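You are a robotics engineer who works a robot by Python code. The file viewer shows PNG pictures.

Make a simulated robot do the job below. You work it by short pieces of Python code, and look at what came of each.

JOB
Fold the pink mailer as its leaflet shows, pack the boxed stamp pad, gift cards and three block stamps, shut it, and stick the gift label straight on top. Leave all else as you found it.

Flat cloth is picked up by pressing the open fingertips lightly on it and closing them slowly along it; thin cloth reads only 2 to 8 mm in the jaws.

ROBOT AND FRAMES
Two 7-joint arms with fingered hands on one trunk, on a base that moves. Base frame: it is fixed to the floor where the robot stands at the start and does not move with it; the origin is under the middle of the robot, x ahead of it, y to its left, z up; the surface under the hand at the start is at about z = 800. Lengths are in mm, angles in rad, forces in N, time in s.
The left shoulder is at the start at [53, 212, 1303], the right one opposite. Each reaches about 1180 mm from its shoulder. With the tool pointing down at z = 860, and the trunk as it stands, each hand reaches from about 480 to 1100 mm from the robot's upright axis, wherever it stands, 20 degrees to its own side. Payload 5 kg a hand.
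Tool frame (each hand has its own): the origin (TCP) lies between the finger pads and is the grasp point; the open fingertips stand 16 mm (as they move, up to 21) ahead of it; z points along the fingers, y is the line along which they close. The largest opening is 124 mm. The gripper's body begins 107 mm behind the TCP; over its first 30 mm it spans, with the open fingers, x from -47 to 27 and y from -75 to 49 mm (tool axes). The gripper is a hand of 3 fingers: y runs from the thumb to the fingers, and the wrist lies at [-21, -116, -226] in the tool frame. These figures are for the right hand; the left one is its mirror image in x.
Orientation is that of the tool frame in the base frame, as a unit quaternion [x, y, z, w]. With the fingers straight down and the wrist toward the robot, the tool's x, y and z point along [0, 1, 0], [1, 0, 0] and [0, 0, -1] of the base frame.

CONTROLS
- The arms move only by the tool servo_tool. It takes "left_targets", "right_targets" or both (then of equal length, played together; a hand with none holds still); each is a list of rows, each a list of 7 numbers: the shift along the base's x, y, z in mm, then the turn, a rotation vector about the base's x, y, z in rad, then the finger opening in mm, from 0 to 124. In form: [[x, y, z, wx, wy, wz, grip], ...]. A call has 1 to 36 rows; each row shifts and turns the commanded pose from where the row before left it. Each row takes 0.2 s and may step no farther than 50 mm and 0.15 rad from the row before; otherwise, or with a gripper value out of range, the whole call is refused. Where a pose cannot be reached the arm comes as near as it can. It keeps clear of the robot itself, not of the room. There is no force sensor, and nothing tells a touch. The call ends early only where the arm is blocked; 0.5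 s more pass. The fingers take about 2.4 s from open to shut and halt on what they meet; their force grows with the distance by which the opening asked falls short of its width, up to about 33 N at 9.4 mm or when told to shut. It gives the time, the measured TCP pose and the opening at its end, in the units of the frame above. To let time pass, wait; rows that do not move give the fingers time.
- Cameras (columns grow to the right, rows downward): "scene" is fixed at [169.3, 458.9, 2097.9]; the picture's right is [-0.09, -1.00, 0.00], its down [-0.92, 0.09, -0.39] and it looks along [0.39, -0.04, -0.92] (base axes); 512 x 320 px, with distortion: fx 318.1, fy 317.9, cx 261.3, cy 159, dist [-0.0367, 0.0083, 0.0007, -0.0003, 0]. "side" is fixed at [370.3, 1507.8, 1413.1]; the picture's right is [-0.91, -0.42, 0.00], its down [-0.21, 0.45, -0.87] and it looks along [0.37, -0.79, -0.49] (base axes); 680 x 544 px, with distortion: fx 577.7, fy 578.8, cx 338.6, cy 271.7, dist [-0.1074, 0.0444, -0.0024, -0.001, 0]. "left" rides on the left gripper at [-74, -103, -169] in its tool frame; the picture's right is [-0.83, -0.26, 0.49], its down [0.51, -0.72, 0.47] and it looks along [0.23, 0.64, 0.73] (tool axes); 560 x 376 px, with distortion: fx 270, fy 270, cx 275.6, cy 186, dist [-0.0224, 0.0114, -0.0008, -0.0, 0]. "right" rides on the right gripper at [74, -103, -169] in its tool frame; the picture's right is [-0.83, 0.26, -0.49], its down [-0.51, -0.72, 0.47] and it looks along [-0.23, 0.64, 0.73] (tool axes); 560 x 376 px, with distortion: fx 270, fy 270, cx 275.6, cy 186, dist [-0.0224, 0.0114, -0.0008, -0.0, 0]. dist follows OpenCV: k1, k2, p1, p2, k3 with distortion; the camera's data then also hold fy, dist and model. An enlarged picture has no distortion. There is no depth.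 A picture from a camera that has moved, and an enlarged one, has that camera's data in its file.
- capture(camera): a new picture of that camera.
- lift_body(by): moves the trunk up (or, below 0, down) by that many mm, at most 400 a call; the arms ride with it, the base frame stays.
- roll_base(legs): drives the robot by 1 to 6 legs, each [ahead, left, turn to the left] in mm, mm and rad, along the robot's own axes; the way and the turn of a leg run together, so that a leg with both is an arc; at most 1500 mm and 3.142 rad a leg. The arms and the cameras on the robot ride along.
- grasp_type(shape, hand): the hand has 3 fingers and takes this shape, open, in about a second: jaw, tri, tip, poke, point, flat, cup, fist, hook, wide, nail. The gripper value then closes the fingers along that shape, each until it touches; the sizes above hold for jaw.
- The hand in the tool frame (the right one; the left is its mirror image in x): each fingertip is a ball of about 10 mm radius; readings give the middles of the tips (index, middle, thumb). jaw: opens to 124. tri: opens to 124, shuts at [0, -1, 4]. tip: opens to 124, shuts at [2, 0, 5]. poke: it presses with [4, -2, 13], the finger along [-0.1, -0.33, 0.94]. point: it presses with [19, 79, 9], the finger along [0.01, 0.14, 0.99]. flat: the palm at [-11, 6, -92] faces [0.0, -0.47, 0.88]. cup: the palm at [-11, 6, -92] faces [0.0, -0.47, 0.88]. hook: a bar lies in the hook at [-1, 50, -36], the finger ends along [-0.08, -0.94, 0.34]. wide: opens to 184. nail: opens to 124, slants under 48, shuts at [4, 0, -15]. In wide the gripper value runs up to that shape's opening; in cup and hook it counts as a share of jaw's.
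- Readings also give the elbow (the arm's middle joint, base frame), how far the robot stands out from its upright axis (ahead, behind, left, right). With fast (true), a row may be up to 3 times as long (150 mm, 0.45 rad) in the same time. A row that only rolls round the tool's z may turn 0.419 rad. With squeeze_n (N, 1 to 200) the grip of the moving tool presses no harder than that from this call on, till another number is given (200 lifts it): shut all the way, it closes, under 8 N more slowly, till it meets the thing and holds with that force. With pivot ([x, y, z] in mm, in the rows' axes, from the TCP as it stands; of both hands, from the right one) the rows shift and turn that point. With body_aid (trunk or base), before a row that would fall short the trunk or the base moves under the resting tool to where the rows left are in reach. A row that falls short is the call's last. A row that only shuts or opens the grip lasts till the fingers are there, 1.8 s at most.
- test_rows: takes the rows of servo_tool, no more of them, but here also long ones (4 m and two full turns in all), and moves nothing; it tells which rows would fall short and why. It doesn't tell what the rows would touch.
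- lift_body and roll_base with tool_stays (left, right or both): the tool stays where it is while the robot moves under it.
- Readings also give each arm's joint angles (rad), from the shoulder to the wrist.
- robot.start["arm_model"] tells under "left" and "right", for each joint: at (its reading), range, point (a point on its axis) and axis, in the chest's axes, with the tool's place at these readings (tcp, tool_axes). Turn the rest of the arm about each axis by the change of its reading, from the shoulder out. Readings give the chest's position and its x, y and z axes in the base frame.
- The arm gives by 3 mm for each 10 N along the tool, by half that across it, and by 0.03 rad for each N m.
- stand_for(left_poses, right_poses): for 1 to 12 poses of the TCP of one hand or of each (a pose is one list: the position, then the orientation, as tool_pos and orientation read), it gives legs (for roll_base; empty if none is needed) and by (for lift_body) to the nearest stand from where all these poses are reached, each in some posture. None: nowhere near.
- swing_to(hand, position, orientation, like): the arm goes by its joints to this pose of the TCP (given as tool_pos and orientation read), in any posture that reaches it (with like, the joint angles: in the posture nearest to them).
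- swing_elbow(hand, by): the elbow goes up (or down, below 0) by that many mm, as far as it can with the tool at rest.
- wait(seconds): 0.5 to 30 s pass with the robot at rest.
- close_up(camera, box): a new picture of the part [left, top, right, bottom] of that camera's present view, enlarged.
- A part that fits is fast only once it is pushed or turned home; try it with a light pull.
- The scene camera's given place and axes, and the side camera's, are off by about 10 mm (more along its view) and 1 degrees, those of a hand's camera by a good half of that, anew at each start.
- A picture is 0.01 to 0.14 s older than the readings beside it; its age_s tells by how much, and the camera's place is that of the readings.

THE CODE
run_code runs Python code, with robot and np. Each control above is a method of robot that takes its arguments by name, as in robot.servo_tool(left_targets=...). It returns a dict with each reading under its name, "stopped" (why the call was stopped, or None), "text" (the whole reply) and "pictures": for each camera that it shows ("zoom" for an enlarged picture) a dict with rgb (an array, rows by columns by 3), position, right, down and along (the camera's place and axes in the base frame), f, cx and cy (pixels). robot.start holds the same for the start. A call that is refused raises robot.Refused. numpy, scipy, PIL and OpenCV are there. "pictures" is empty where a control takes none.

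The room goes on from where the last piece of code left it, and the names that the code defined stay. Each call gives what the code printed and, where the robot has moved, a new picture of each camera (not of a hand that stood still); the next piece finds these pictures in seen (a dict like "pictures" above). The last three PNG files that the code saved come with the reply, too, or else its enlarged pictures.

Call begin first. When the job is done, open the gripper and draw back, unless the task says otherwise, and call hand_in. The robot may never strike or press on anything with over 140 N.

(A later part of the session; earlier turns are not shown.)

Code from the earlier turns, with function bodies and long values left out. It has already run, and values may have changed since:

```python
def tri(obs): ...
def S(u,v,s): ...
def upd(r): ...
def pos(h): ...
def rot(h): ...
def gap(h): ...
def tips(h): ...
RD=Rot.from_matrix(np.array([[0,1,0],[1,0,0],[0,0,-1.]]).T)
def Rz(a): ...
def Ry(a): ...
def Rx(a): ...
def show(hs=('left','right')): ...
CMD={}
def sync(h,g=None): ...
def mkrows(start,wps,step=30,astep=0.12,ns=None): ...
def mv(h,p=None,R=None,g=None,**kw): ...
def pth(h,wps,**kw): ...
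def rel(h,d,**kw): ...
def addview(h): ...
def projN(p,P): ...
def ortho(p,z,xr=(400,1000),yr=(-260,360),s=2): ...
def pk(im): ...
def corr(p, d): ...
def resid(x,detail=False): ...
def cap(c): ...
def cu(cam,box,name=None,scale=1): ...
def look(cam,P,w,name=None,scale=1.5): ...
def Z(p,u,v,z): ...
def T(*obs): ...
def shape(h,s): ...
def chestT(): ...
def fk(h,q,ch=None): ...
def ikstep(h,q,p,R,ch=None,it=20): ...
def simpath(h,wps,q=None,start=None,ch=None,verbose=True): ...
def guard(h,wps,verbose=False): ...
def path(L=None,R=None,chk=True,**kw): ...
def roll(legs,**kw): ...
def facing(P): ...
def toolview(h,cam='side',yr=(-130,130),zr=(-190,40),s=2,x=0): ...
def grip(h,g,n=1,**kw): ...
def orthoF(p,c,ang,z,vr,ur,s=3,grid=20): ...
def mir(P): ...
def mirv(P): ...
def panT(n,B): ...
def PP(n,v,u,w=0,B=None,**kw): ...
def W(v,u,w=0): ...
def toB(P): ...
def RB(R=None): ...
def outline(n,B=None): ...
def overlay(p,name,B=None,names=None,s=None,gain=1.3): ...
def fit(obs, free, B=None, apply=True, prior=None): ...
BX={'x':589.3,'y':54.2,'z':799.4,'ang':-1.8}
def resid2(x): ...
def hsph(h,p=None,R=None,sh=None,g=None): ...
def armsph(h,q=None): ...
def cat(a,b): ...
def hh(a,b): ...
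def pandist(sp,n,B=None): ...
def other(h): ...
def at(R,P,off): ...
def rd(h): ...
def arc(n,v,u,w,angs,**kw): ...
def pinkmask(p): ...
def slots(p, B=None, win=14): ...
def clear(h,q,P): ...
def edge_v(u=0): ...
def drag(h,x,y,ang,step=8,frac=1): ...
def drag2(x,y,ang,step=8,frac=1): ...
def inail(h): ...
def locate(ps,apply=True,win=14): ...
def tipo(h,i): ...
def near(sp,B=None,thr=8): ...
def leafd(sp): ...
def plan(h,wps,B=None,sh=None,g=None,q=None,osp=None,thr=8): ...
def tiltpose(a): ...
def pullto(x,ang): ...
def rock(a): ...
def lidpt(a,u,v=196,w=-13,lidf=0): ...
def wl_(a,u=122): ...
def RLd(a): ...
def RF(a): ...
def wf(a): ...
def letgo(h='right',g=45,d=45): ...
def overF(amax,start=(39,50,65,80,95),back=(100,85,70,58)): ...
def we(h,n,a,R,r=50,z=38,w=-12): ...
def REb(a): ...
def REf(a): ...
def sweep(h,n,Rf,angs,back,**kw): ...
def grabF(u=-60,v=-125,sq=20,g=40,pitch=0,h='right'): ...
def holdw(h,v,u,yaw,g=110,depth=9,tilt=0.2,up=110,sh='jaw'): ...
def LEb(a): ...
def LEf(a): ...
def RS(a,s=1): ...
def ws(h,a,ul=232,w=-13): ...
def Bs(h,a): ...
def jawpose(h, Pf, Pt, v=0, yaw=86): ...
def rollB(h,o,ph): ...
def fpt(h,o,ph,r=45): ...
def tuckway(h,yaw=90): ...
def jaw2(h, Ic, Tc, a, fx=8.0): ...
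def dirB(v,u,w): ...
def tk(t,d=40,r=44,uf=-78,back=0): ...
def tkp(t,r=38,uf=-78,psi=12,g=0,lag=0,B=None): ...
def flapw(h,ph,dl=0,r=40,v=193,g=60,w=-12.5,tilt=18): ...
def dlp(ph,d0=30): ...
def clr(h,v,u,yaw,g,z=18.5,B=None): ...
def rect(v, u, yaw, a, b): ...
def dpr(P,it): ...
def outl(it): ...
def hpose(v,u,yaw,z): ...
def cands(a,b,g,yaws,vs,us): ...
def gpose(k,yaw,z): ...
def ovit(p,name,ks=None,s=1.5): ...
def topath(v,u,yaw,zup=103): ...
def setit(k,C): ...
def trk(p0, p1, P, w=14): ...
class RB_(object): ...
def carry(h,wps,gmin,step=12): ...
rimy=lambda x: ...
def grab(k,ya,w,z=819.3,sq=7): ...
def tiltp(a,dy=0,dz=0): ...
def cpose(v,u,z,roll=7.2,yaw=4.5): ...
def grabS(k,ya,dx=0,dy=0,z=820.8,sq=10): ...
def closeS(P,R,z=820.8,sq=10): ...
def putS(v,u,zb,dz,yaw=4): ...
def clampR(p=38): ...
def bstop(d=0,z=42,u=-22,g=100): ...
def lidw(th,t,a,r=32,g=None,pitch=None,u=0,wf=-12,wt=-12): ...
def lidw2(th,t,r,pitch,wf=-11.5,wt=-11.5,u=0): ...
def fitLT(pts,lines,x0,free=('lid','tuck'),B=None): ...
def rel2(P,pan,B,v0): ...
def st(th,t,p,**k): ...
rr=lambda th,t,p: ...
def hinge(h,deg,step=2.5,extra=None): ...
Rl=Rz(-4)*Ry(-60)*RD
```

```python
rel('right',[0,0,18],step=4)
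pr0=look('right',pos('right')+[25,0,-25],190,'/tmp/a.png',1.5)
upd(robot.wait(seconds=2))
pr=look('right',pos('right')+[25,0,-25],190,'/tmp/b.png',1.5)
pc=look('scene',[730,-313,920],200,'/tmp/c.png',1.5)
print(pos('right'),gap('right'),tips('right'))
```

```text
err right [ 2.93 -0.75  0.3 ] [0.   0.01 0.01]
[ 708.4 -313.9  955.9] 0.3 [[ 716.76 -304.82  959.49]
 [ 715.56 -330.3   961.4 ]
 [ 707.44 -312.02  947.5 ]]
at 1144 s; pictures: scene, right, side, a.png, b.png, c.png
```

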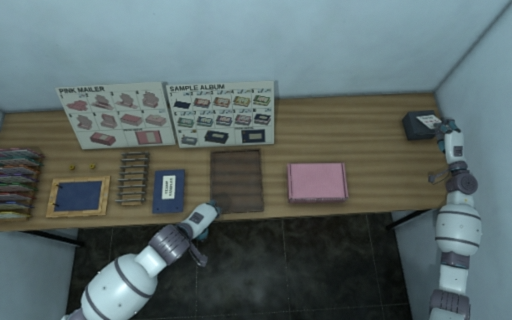

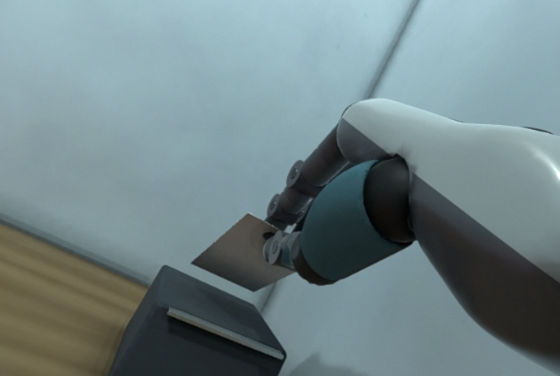

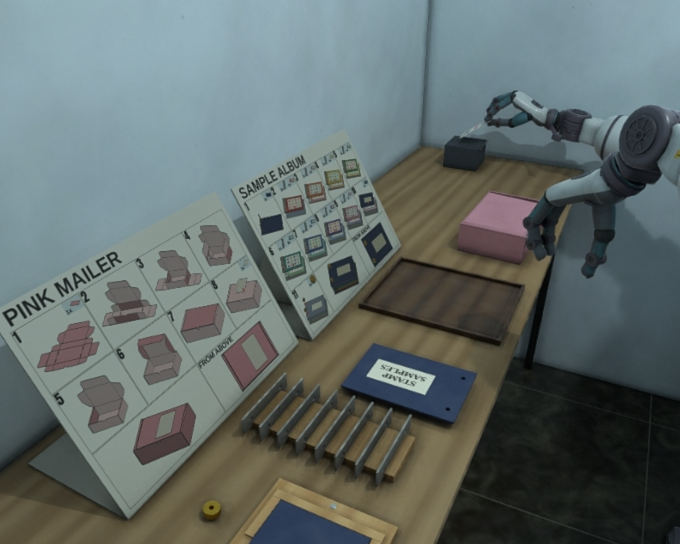

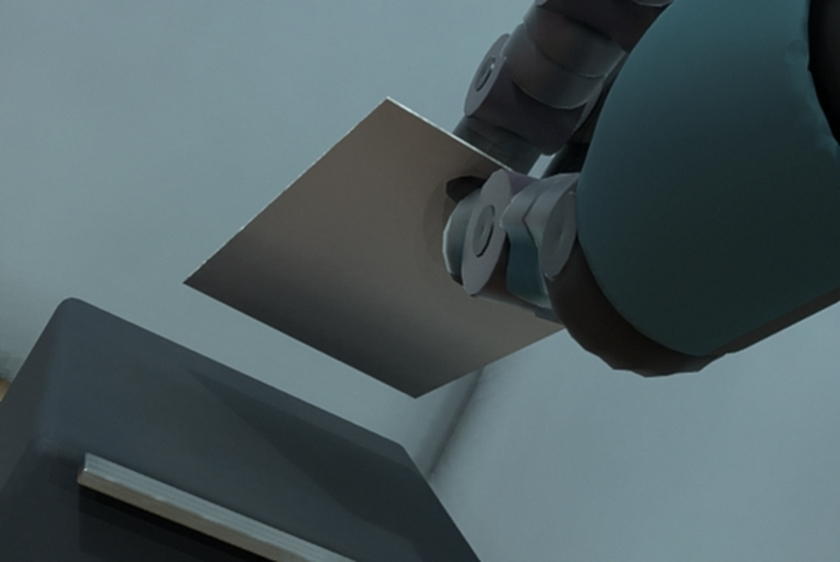

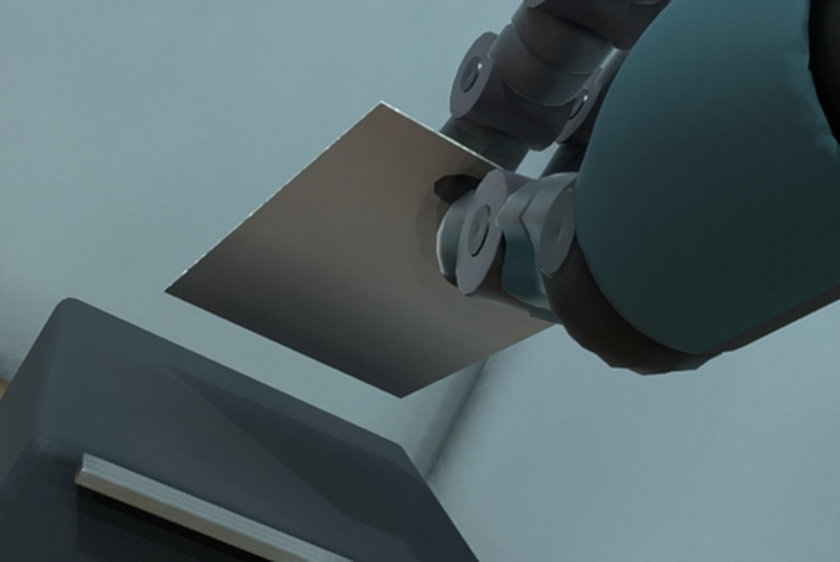

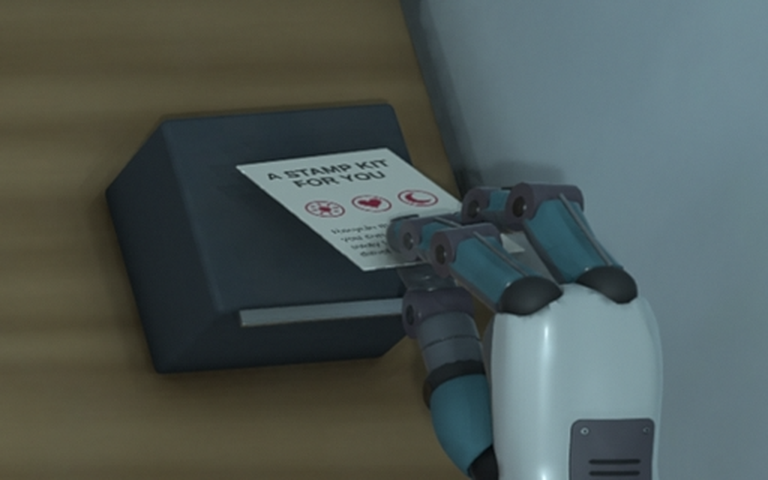

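```python
def tipsT(h='right'):
    return rot(h).inv().apply(tips(h)-pos(h)).round(1)
print(tipsT())
grip('right',0,1,squeeze_n=8)
print(tipsT())
PQ=np.array([25,0,-25.])
pr0=look('right',pos('right')+PQ,190,'/tmp/a.png',1.5)
upd(robot.wait(seconds=1.5))
pr=look('right',pos('right')+PQ,190,'/tmp/b.png',1.5)
print(pos('right'),gap('right'),tipsT())
```

```text
[[  9.6   7.    4.9]
 [-15.9   8.9   4.3]
 [  1.8  -7.8   3.3]]
[[  8.2   6.9   5. ]
 [-15.9   8.9   4.3]
 [ -0.4  -7.8   2.4]]
[ 708.3 -313.9  956. ] 0.3 [[  8.2   6.9   5. ]
 [-15.9   8.9   4.3]
 [  0.2  -9.5   2.3]]
at 1146 s; pictures: scene, side, a.png, b.png
```

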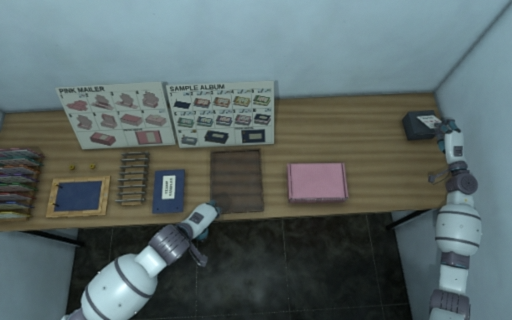

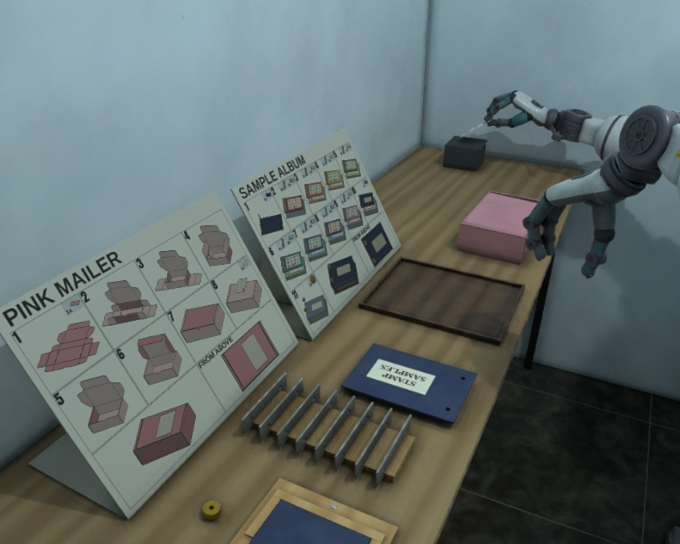

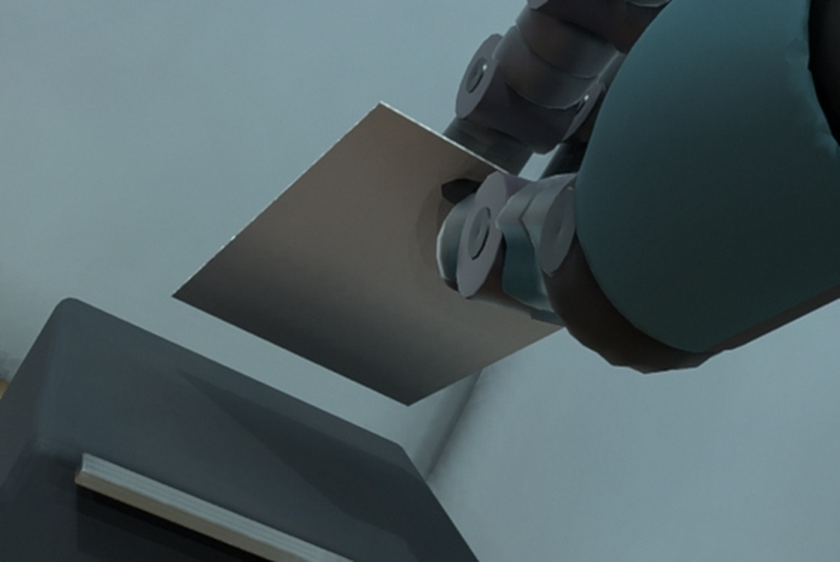

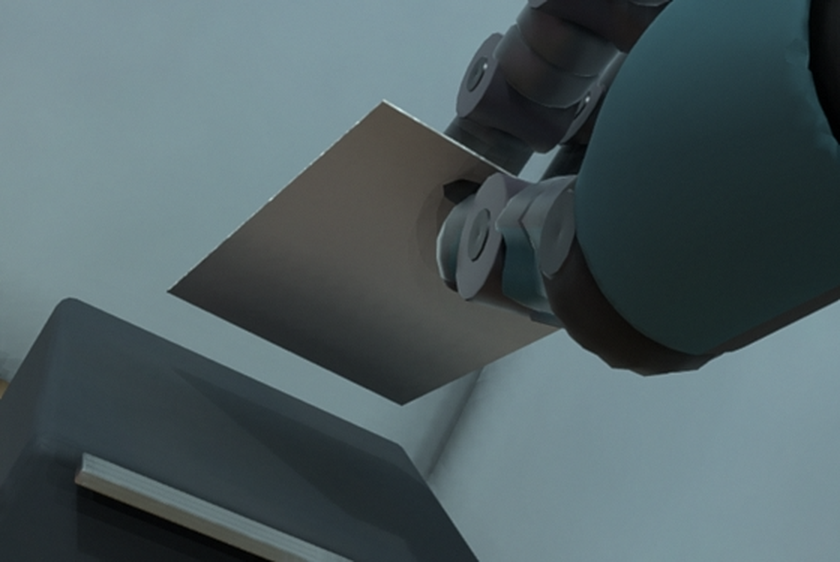

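```python
import inspect
wpsA=[([680,-270,975],Rl,0),([635,-210,980],Rz(-4)*Ry(-57)*RD,0),([630,-110,990],Rz(-4)*Ry(-50)*RD,0),([580,0,995],Rz(-4)*Ry(-45)*RD,0),([540,110,985],Rz(-4)*Ry(-52)*RD,0),([510,178,965],Rl,0),([497,178,892],Rl,0)]
r=plan('right',wpsA)
print(r)
```

```text
0 [ 680 -270  975] q [ 1.4 -1.   0.1  1.7]     {}
1 [ 635 -210  980] q [ 1.7 -0.9 -0.2  1.8]     {}
2 [ 630 -110  990] q [ 1.9 -0.5 -0.5  1.6]  wall 43   {}
3 [580   0 995] q [ 2.1 -0.3 -0.8  1.4]  wall 50   {}
4 [540 110 985] q [ 2.2 -0.6 -1.   1.4]     {}
5 [510 178 965] q [ 2.2 -1.  -1.   1.5]     {}
6 [497 178 892] q [ 2.1 -1.2 -1.   1.6]     {'F': (7.2, 'thumb1'), 'lid': (7.6, 'thumb2')}
[ 0.43  0.7  -0.76  2.08 -1.16 -0.96  1.63]
at 1146 s; pictures: none, as the robot has not moved
```

```python
C0=W(0,0,66)
pc=look('scene',C0,300,'/tmp/a.png',1.8)
ps=look('side',C0,280,'/tmp/b.png',1.5)
pl=look('left',C0,280,'/tmp/c.png',1.8)
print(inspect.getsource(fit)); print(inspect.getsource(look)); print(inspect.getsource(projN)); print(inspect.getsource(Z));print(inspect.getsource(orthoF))
```

```text
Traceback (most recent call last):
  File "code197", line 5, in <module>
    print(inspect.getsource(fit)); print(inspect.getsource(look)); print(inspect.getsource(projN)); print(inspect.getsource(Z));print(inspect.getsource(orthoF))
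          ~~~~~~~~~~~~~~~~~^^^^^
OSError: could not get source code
at 1146 s; pictures: a.png, b.png, c.png
```

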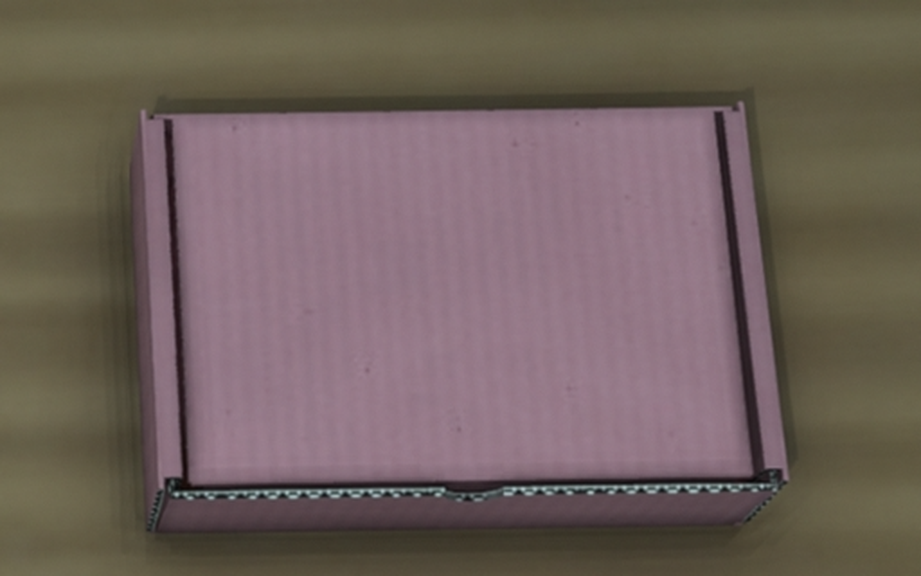

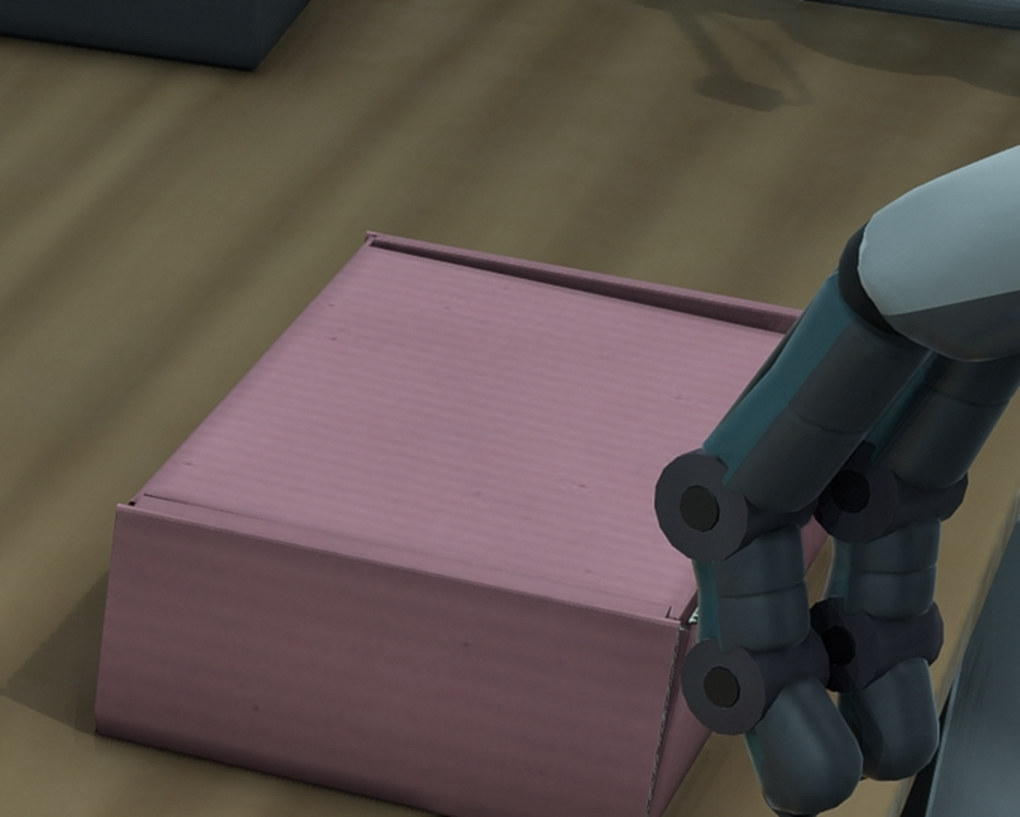

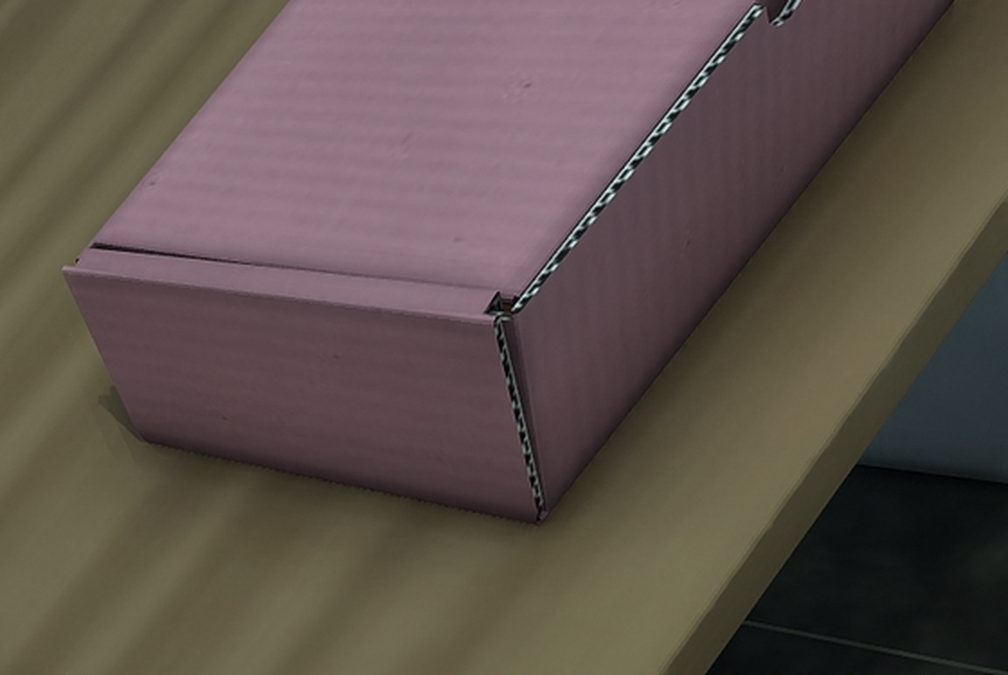

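```python
print(T((pc,140,110),(ps,117,505),(pl,62,267)))
print(T((pc,744,102),(ps,366,232)))
print(T((pc,158,488),(ps,678,625),(pl,492,324)))
K=np.array([Z(pc,*q,870) for q in [(140,110),(744,102),(790,480),(158,488)]])
print(K.round(1),K.mean(0))
for a,b in [(0,1),(3,2),(3,0),(2,1)]:
    d=K[b]-K[a]; print(np.linalg.norm(d).round(1),np.degrees(np.arctan2(d[1],d[0])).round(2))
K2=np.array([Z(pc,*q,867) for q in [(172,120),(714,113),(755,478),(190,484)]])
print(K2.round(1),K2.mean(0))
for a,b in [(0,1),(3,2),(3,0),(2,1)]:
    d=K2[b]-K2[a]; print(np.linalg.norm(d).round(1),np.degrees(np.arctan2(d[1],d[0])).round(2))
pc_box=pc
print(pc.keys())
```

```text
(array([633.61, 307.27, 869.12]), array([0.4, 0.6, 0.8]))
(array([617.34,  72.74, 868.34]), array([0.4, 0.4]))
(array([483.47, 318.12, 868.37]), array([0.6, 0.9, 1.3]))
[[633.1 307.  870. ]
 [616.3  73.3 870. ]
 [465.9  83.7 870. ]
 [482.9 317.7 870. ]] [549.59 195.44 870.  ]
234.4 -94.11
234.6 -94.15
150.6 -4.07
150.7 -3.98
[[629.1 294.8 867. ]
 [613.9  84.8 867. ]
 [468.5  95.6 867. ]
 [484.2 305.4 867. ]] [548.93 195.14 867.  ]
210.5 -94.13
210.3 -94.27
145.2 -4.18
145.7 -4.28
dict_keys(['position', 'right', 'down', 'along', 'f', 'cx', 'cy', 'age_s', 'rgb', 's'])
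at 1146 s; pictures: none, as the robot has not moved
```

```python
BX['x']=549.6;BX['y']=195.4;BX['ang']=-4.1
pth('right',wpsA[:3],step=22,astep=0.06)
print(pos('right'),gap('right'),tipsT())
pr=look('right',pos('right')+rot('right').apply([0,0,35]),190,'/tmp/a.png',1.5)
```

```text
err right [2.1 0.6 1.5] [0. 0. 0.]
[ 632.1 -109.4  991.5] 0.3 [[  8.2   6.9   5. ]
 [-14.3   8.6   3.8]
 [  0.2  -9.5   2.3]]
at 1149 s; pictures: scene, right, side, a.png
```

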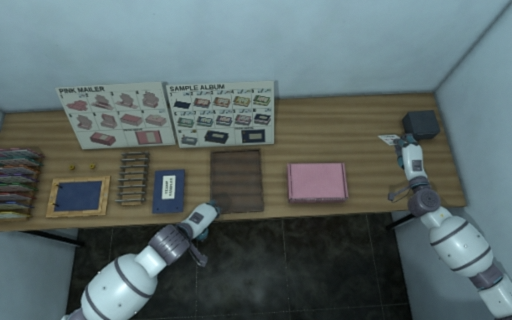

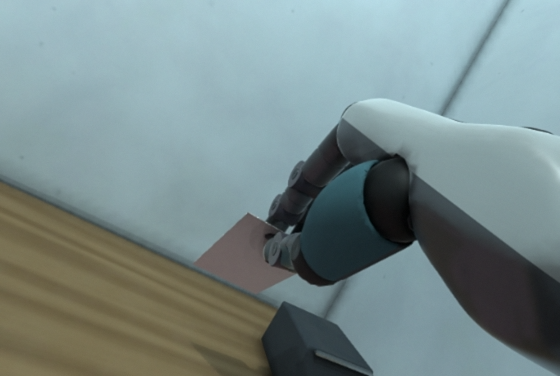

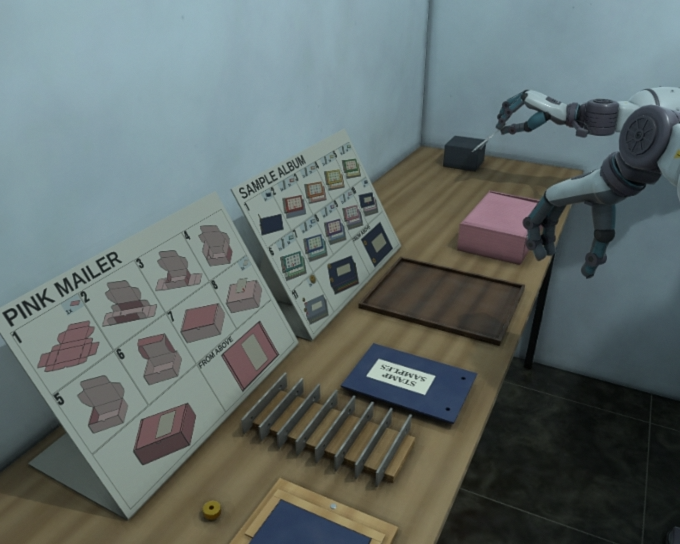

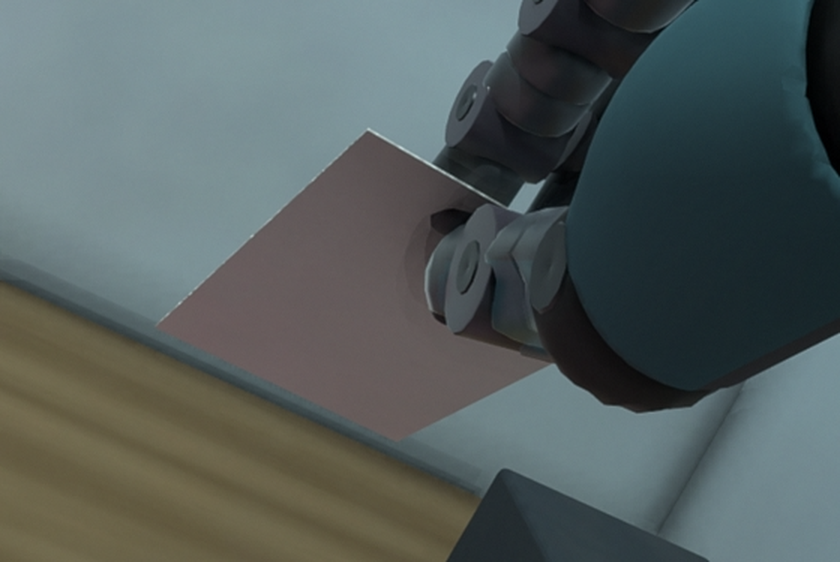

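```python
pth('right',wpsA[3:5]+[([506,175,955],Rl,0)],step=22,astep=0.06)
print(pos('right'),gap('right'),tipsT())
Lc=pos('right')+rot('right').apply([0,-3,40])
pr=look('right',Lc,210,'/tmp/a.png',1.5)
pc=look('scene',Lc,220,'/tmp/b.png',1.8)
ps=look('side',Lc,220,'/tmp/c.png',1.5)
```

```text
[507.3 173.4 955.1] 0.3 [[  8.2   6.9   5. ]
 [-14.3   8.6   3.8]
 [  0.2  -9.5   2.3]]
at 1153 s; pictures: scene, right, side, a.png, b.png, c.png
```

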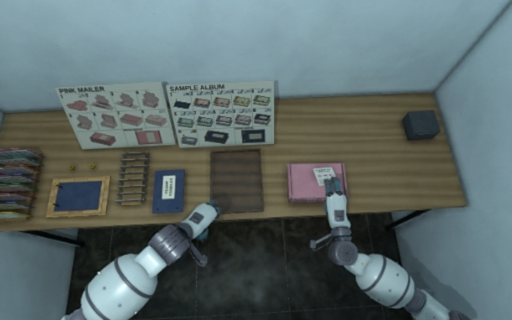

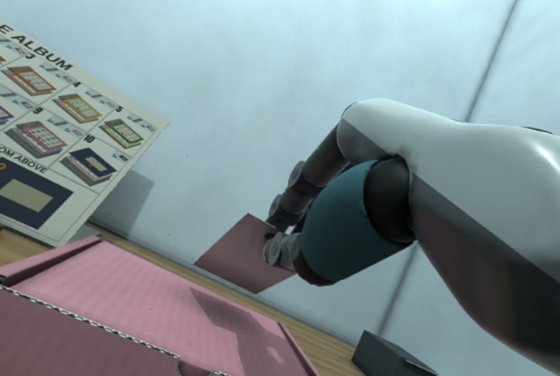

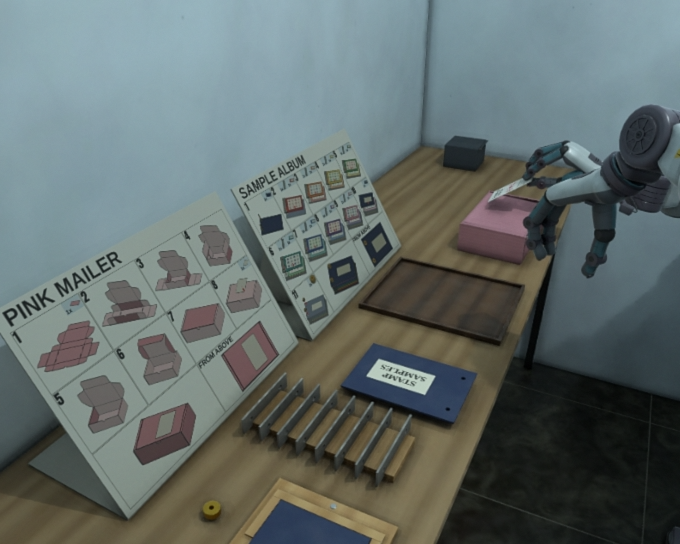

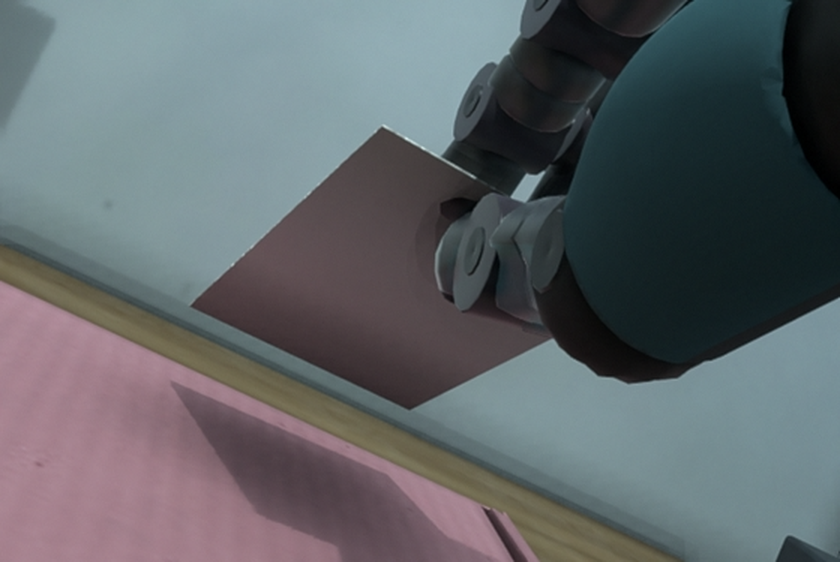

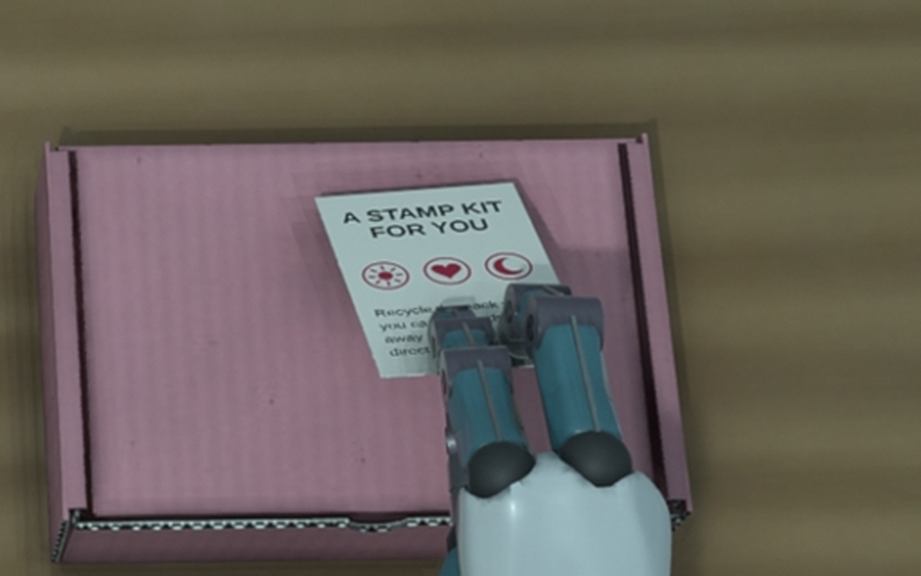

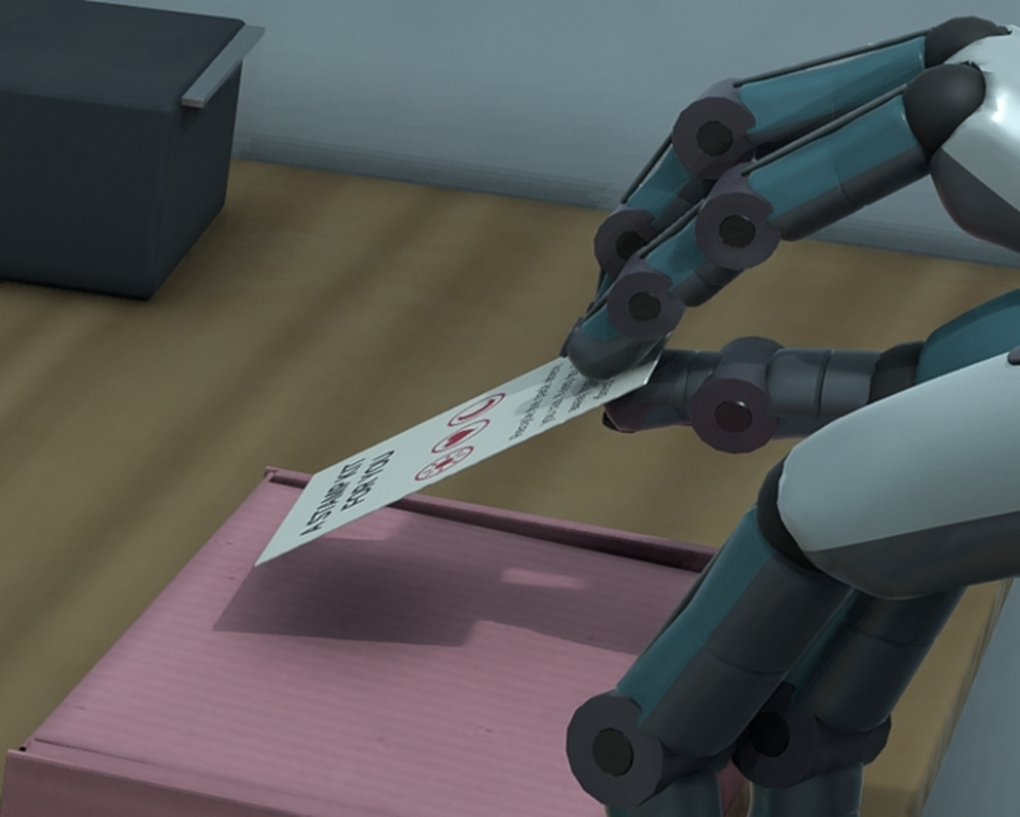

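```python
from scipy.optimize import least_squares
from scipy.spatial.transform import Rotation as Rot
LK={'FL':[57,38,0],'FR':[57,-38,0],'NR':[-57,-38,0],'NL':[-57,38,0]}
def labR(x): return Rot.from_euler('ZYX',x[3:6],degrees=True)
def labfit(obs,x0=None):
    x0=np.array([550,175,920,0,30,0.]) if x0 is None else np.array(x0,float)
    def res(x):
        o=[]
        for p,k,u,v in obs:
            P=x[:3]+labR(x).apply(LK[k]); q=projN(p,np.array([P]))[0]*p['s']
            d=np.linalg.norm(P-np.array(p['position']))/(p['f']*p['s'])
            o+=list((q-[u,v])*d)
        return np.array(o)
    r=least_squares(res,x0); x=r.x
    print('centre',x[:3].round(1),'yaw-box',round(x[3]-BX['ang'],2),'pitch',round(x[4],1),'roll',round(x[5],1),'res',np.abs(r.fun).max().round(2))
    for k in LK:
        P=x[:3]+labR(x).apply(LK[k]); print(' ',k,P.round(1),'box',np.round(toB(P),1))
    return x
LX=labfit([(pr,'FL',191,305),(pr,'FR',409,408),(pr,'NL',383,126),(pc,'FL',315,197),(pc,'FR',514,182),(pc,'NL',381,377),(ps,'FL',255,566),(ps,'FR',314,474),(ps,'NL',647,385)])
LX2=labfit([(pc,'FL',315,197),(pc,'FR',514,182),(pc,'NL',381,377),(ps,'FL',255,566),(ps,'FR',314,474),(ps,'NL',647,385)])
print('tips in label',labR(LX).inv().apply(tips('right')-LX[:3]).round(1))
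```

```text
centre [547.  171.9 925.6] yaw-box 4.21 pitch 35.6 roll 0.3 res 0.79
  FL [593.4 210.  892.6] box [42.7 17.7 90.6]
  FR [593.3 134.  892.3] box [ 48.  -58.1  90.3]
  NR [500.6 133.8 958.6] box [-44.5 -64.9 156.6]
  NL [500.7 209.8 958.9] box [-49.8  10.9 156.9]
centre [547.  172.  925.4] yaw-box 4.08 pitch 35.7 roll 0.2 res 0.4
  FL [593.4 209.9 892.3] box [42.7 17.6 90.3]
  FR [593.2 133.9 892. ] box [ 47.9 -58.2  90. ]
  NR [500.7 134.  958.6] box [-44.4 -64.8 156.6]
  NL [500.9 210.  958.8] box [-49.7  11.  156.8]
tips in label [[-44.7   9.3   8.5]
 [-47.2 -13.2   9.2]
 [-46.3   1.9  -8.4]]
at 1153 s; pictures: none, as the robot has not moved
```

```python
def lmove(about,d,dyaw=0,step=8,**kw):
    p,R,g=CMD['right'][:3]
    about=np.array(about,float)
    mv('right',about+Rz(dyaw).apply(np.array(p)-about)+np.array(d),Rz(dyaw)*R,0,step=step,astep=0.02,**kw)
def farmid(x): return x[:3]+labR(x).apply([57,0,0])
FT=W(57,-20.3,65.3); print(FT)
Fm=farmid(LX)
lmove(Fm,FT+[0,0,10]-Fm,-4.15)
print(pos('right'),gap('right'),tipsT())
Lc=pos('right')+rot('right').apply([0,-3,40])
pr=look('right',Lc,210,'/tmp/a.png',1.5)
pc=look('scene',Lc,220,'/tmp/b.png',1.8)
ps=look('side',Lc,220,'/tmp/c.png',1.5)
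```

```text
[605.   171.08 867.3 ]
  err right [ 1.44 -1.6   1.28] [0.   0.01 0.01]
[519.5 178.8 941.1] 0.3 [[  8.2   6.9   5. ]
 [-14.3   8.6   3.8]
 [  0.2  -9.5   2.3]]
at 1154 s; pictures: scene, right, side, a.png, b.png, c.png
```

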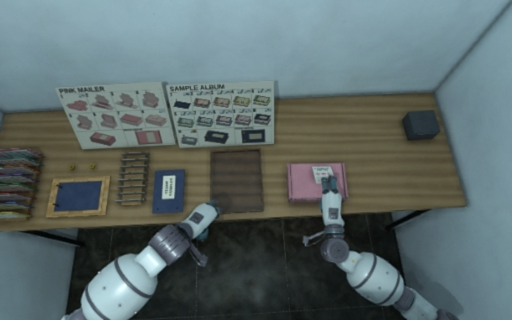

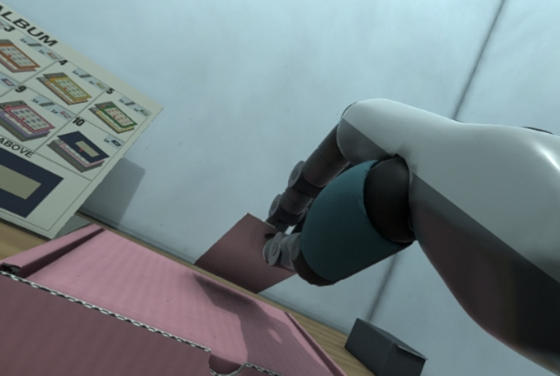

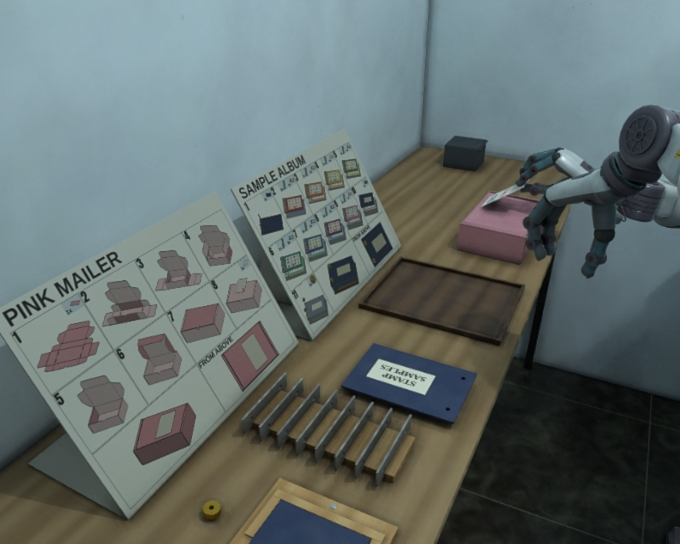

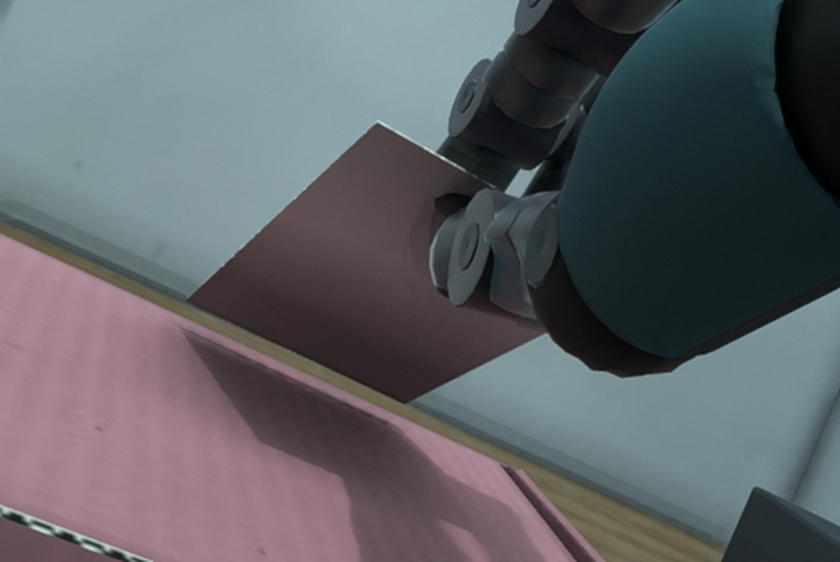

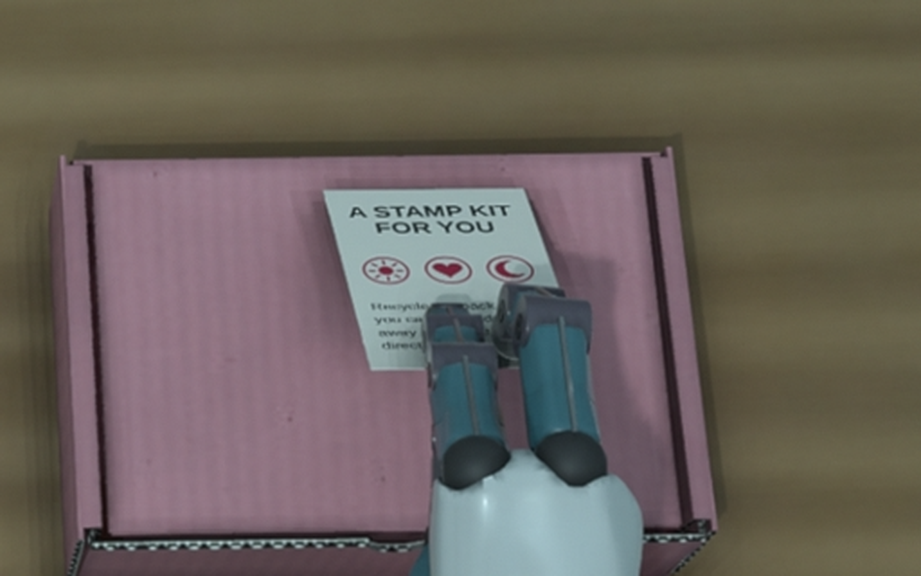

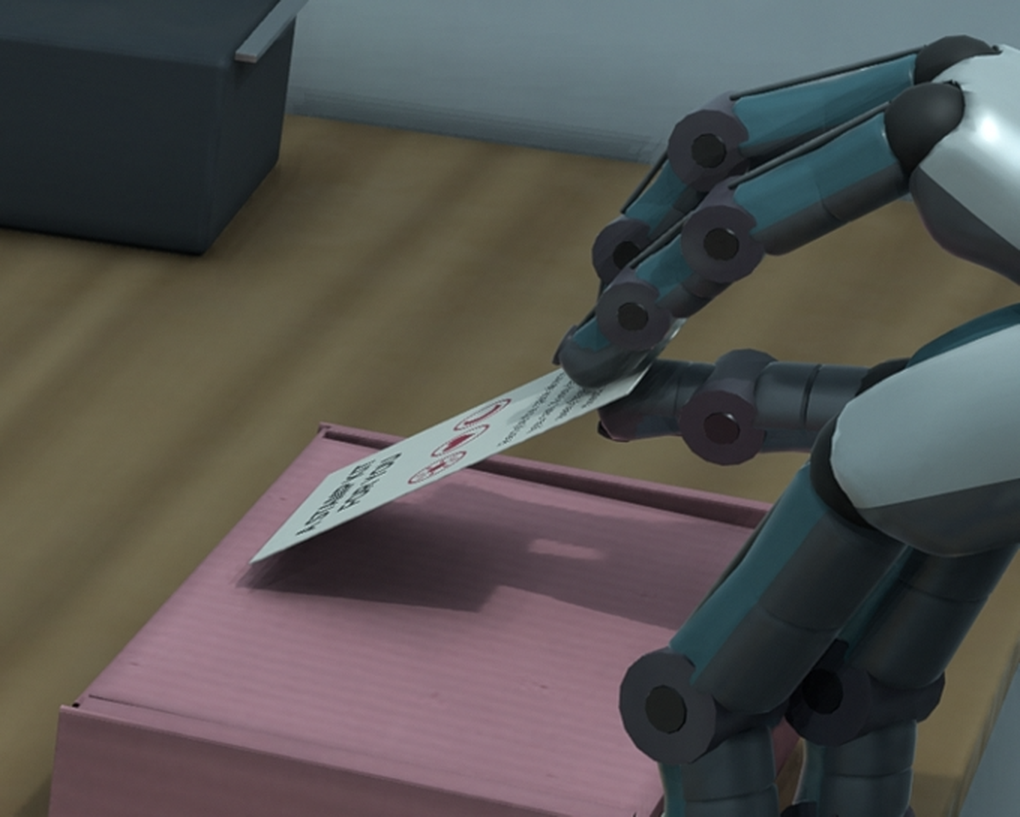

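```python
LX=labfit([(pr,'FL',186,301),(pr,'FR',404,403),(pr,'NL',377,122),(pc,'FL',323,190),(pc,'FR',524,188),(pc,'NL',370,370),(ps,'FL',250,563),(ps,'FR',333,471),(ps,'NL',634,393)],LX)
print(np.round(toB(farmid(LX)),1))
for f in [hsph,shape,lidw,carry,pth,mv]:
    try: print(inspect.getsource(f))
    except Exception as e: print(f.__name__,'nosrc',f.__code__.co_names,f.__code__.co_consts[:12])
```

```text
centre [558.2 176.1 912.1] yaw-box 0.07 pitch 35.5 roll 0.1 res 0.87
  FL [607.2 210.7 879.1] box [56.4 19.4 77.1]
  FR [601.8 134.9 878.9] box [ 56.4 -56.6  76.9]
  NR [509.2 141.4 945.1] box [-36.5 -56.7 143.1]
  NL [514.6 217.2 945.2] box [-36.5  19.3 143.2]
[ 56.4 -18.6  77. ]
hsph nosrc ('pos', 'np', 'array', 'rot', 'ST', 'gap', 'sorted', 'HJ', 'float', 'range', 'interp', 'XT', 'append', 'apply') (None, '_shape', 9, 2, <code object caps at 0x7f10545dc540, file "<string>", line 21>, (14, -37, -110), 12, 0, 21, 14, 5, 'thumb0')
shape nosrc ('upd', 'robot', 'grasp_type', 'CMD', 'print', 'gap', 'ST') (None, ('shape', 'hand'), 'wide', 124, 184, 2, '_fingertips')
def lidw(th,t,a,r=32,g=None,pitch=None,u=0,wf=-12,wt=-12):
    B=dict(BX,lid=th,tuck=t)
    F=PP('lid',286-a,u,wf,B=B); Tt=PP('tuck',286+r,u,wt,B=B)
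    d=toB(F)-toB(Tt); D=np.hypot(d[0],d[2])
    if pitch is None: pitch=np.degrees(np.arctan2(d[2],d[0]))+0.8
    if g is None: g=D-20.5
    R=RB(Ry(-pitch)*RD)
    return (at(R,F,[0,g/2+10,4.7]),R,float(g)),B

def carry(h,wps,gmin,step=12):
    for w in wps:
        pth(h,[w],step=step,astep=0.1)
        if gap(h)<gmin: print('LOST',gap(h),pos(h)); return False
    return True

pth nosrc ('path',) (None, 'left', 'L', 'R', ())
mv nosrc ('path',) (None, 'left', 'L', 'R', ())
at 1154 s; pictures: none, as the robot has not moved
```

```python
shape('left','poke')
print(pos('left'),gap('left'),tipsT('left'),CMD['left'])
look('side',pos('left')+[0,0,60],300,'/tmp/a.png',1.3)
look('left',pos('left'),200,'/tmp/b.png',1.3)
look('right',pos('right')+rot('right').apply([0,-3,40]),210,'/tmp/c.png',1.5)
```

```text
left poke 0.1 [[-4.6, 6.2, 5.1], [12.3, -4.2, -50.4], [-16.0, -1.4, -44.2]]
[386.4 617.  984.8] 0.1 [[ -4.6   6.2   5.1]
 [ 12.3  -4.2 -50.4]
 [-16.   -1.4 -44.2]] [array([385., 618., 985.]), Rotation.from_matrix(array([[ 0.5 ,  0.87, -0.  ],
                            [ 0.87, -0.5 , -0.  ],
                            [-0.  , -0.  , -1.  ]])), 124]
at 1156 s; pictures: scene, left, side, a.png, b.png, c.png
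```

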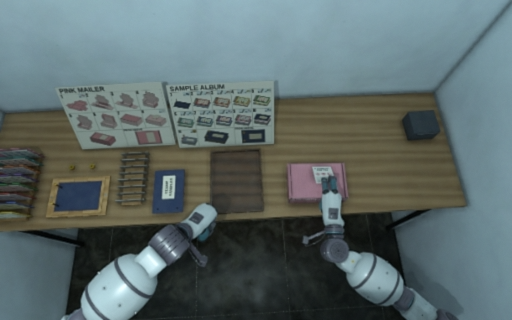

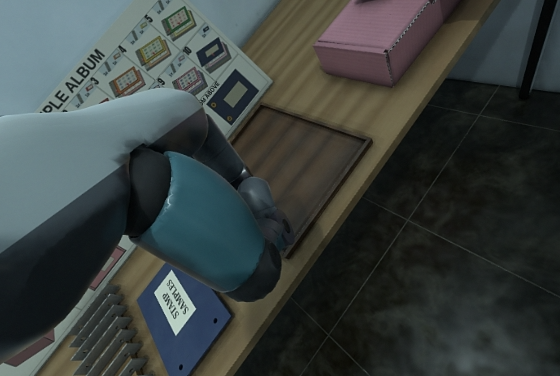

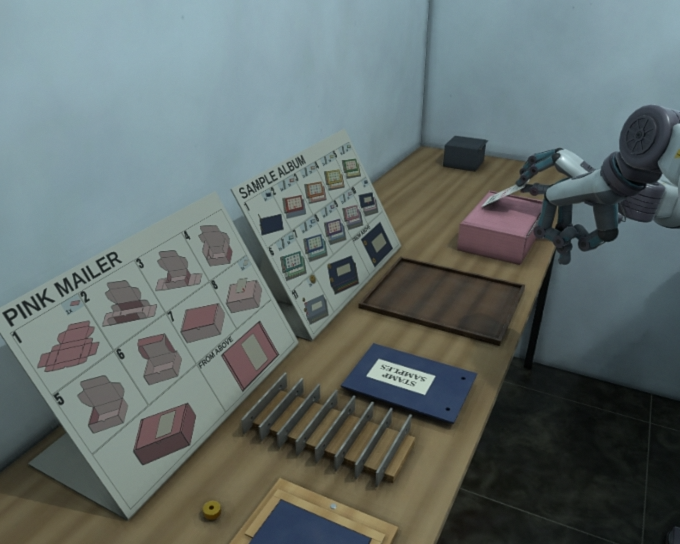

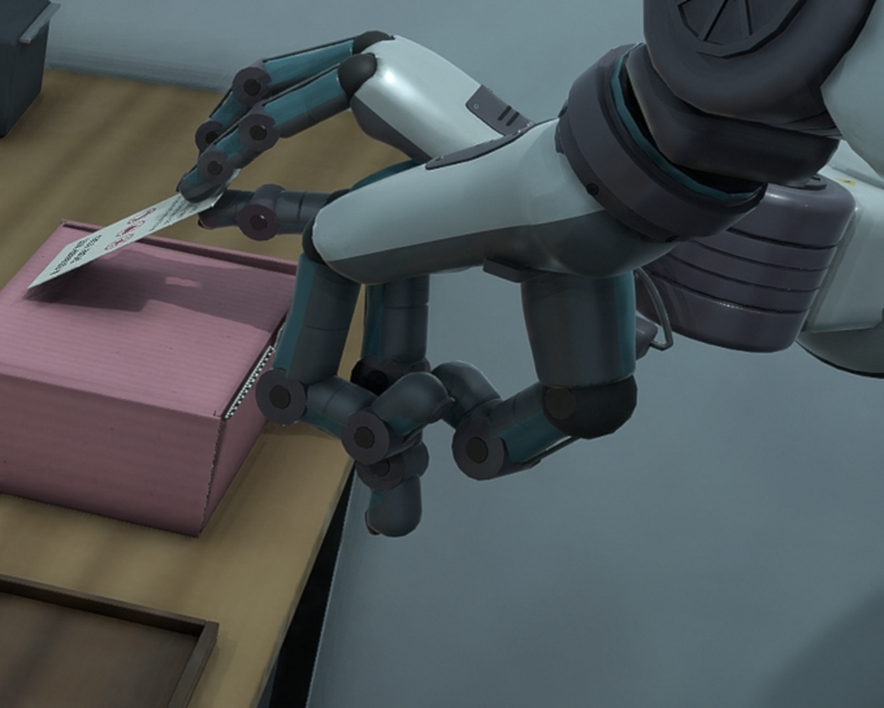

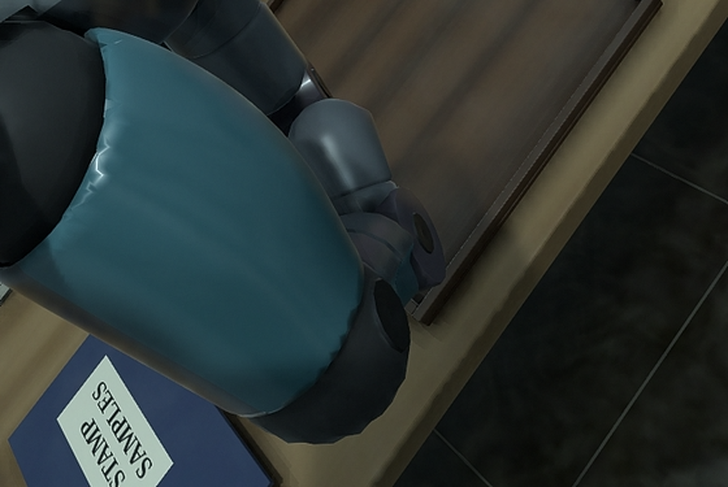

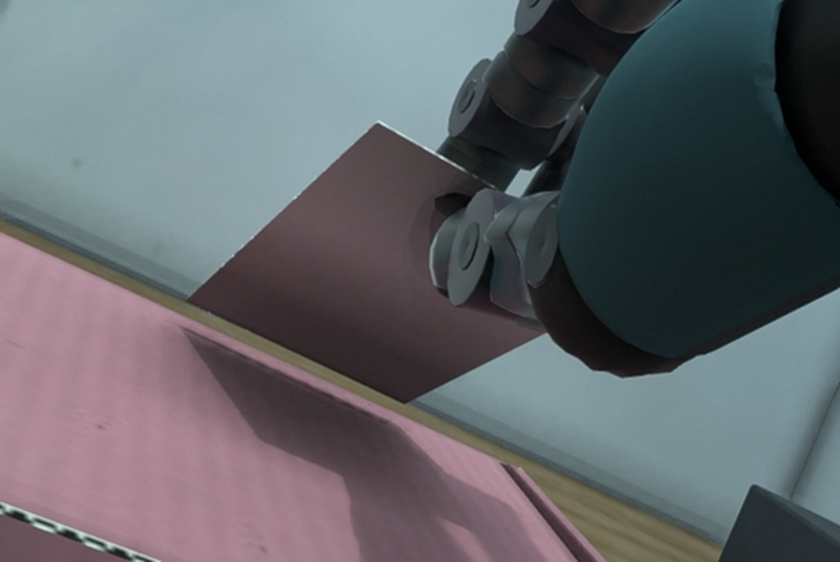

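```python
CMD['left'][2]=0
Pc0=pos('right')+rot('right').apply([0,0,3.6])
Fm=farmid(LX); d=toB(Pc0)-toB(Fm); RAD=np.hypot(d[0],d[2]); A0=np.degrees(np.arctan2(d[2],-d[0])); DU=d[1]
print(RAD,A0,DU)
OFF=np.array(CMD['right'][0])-Pc0; Rr=CMD['right'][1]
def arc(a,dv=0,du=0): return W(57+dv-RAD*np.cos(np.radians(a)),-20.3+du+DU,65.3+RAD*np.sin(np.radians(a)))+OFF
pth('right',[(arc(A0)+[0,0,4],Rr,0),(arc(A0),Rr,0)]+[(arc(a),Rr,0) for a in (33,30,27.5,25)],step=3)
print(pos('right'),gap('right'),tipsT())
Lc=W(5,-20,85)
pr=look('right',Lc,210,'/tmp/a.png',1.5)
pc=look('scene',Lc,220,'/tmp/b.png',1.8)
ps=look('side',Lc,220,'/tmp/c.png',1.5)
```

```text
101.87645055414514 36.00132110990205 -0.3395980068393918
  err right [ 2.43 -1.17 -1.  ] [0. 0. 0.]
[511.1 178.2 910.3] 0.3 [[  8.2   6.9   5. ]
 [-14.3   8.6   3.8]
 [  0.2  -9.5   2.3]]
at 1159 s; pictures: scene, right, side, a.png, b.png, c.png
```

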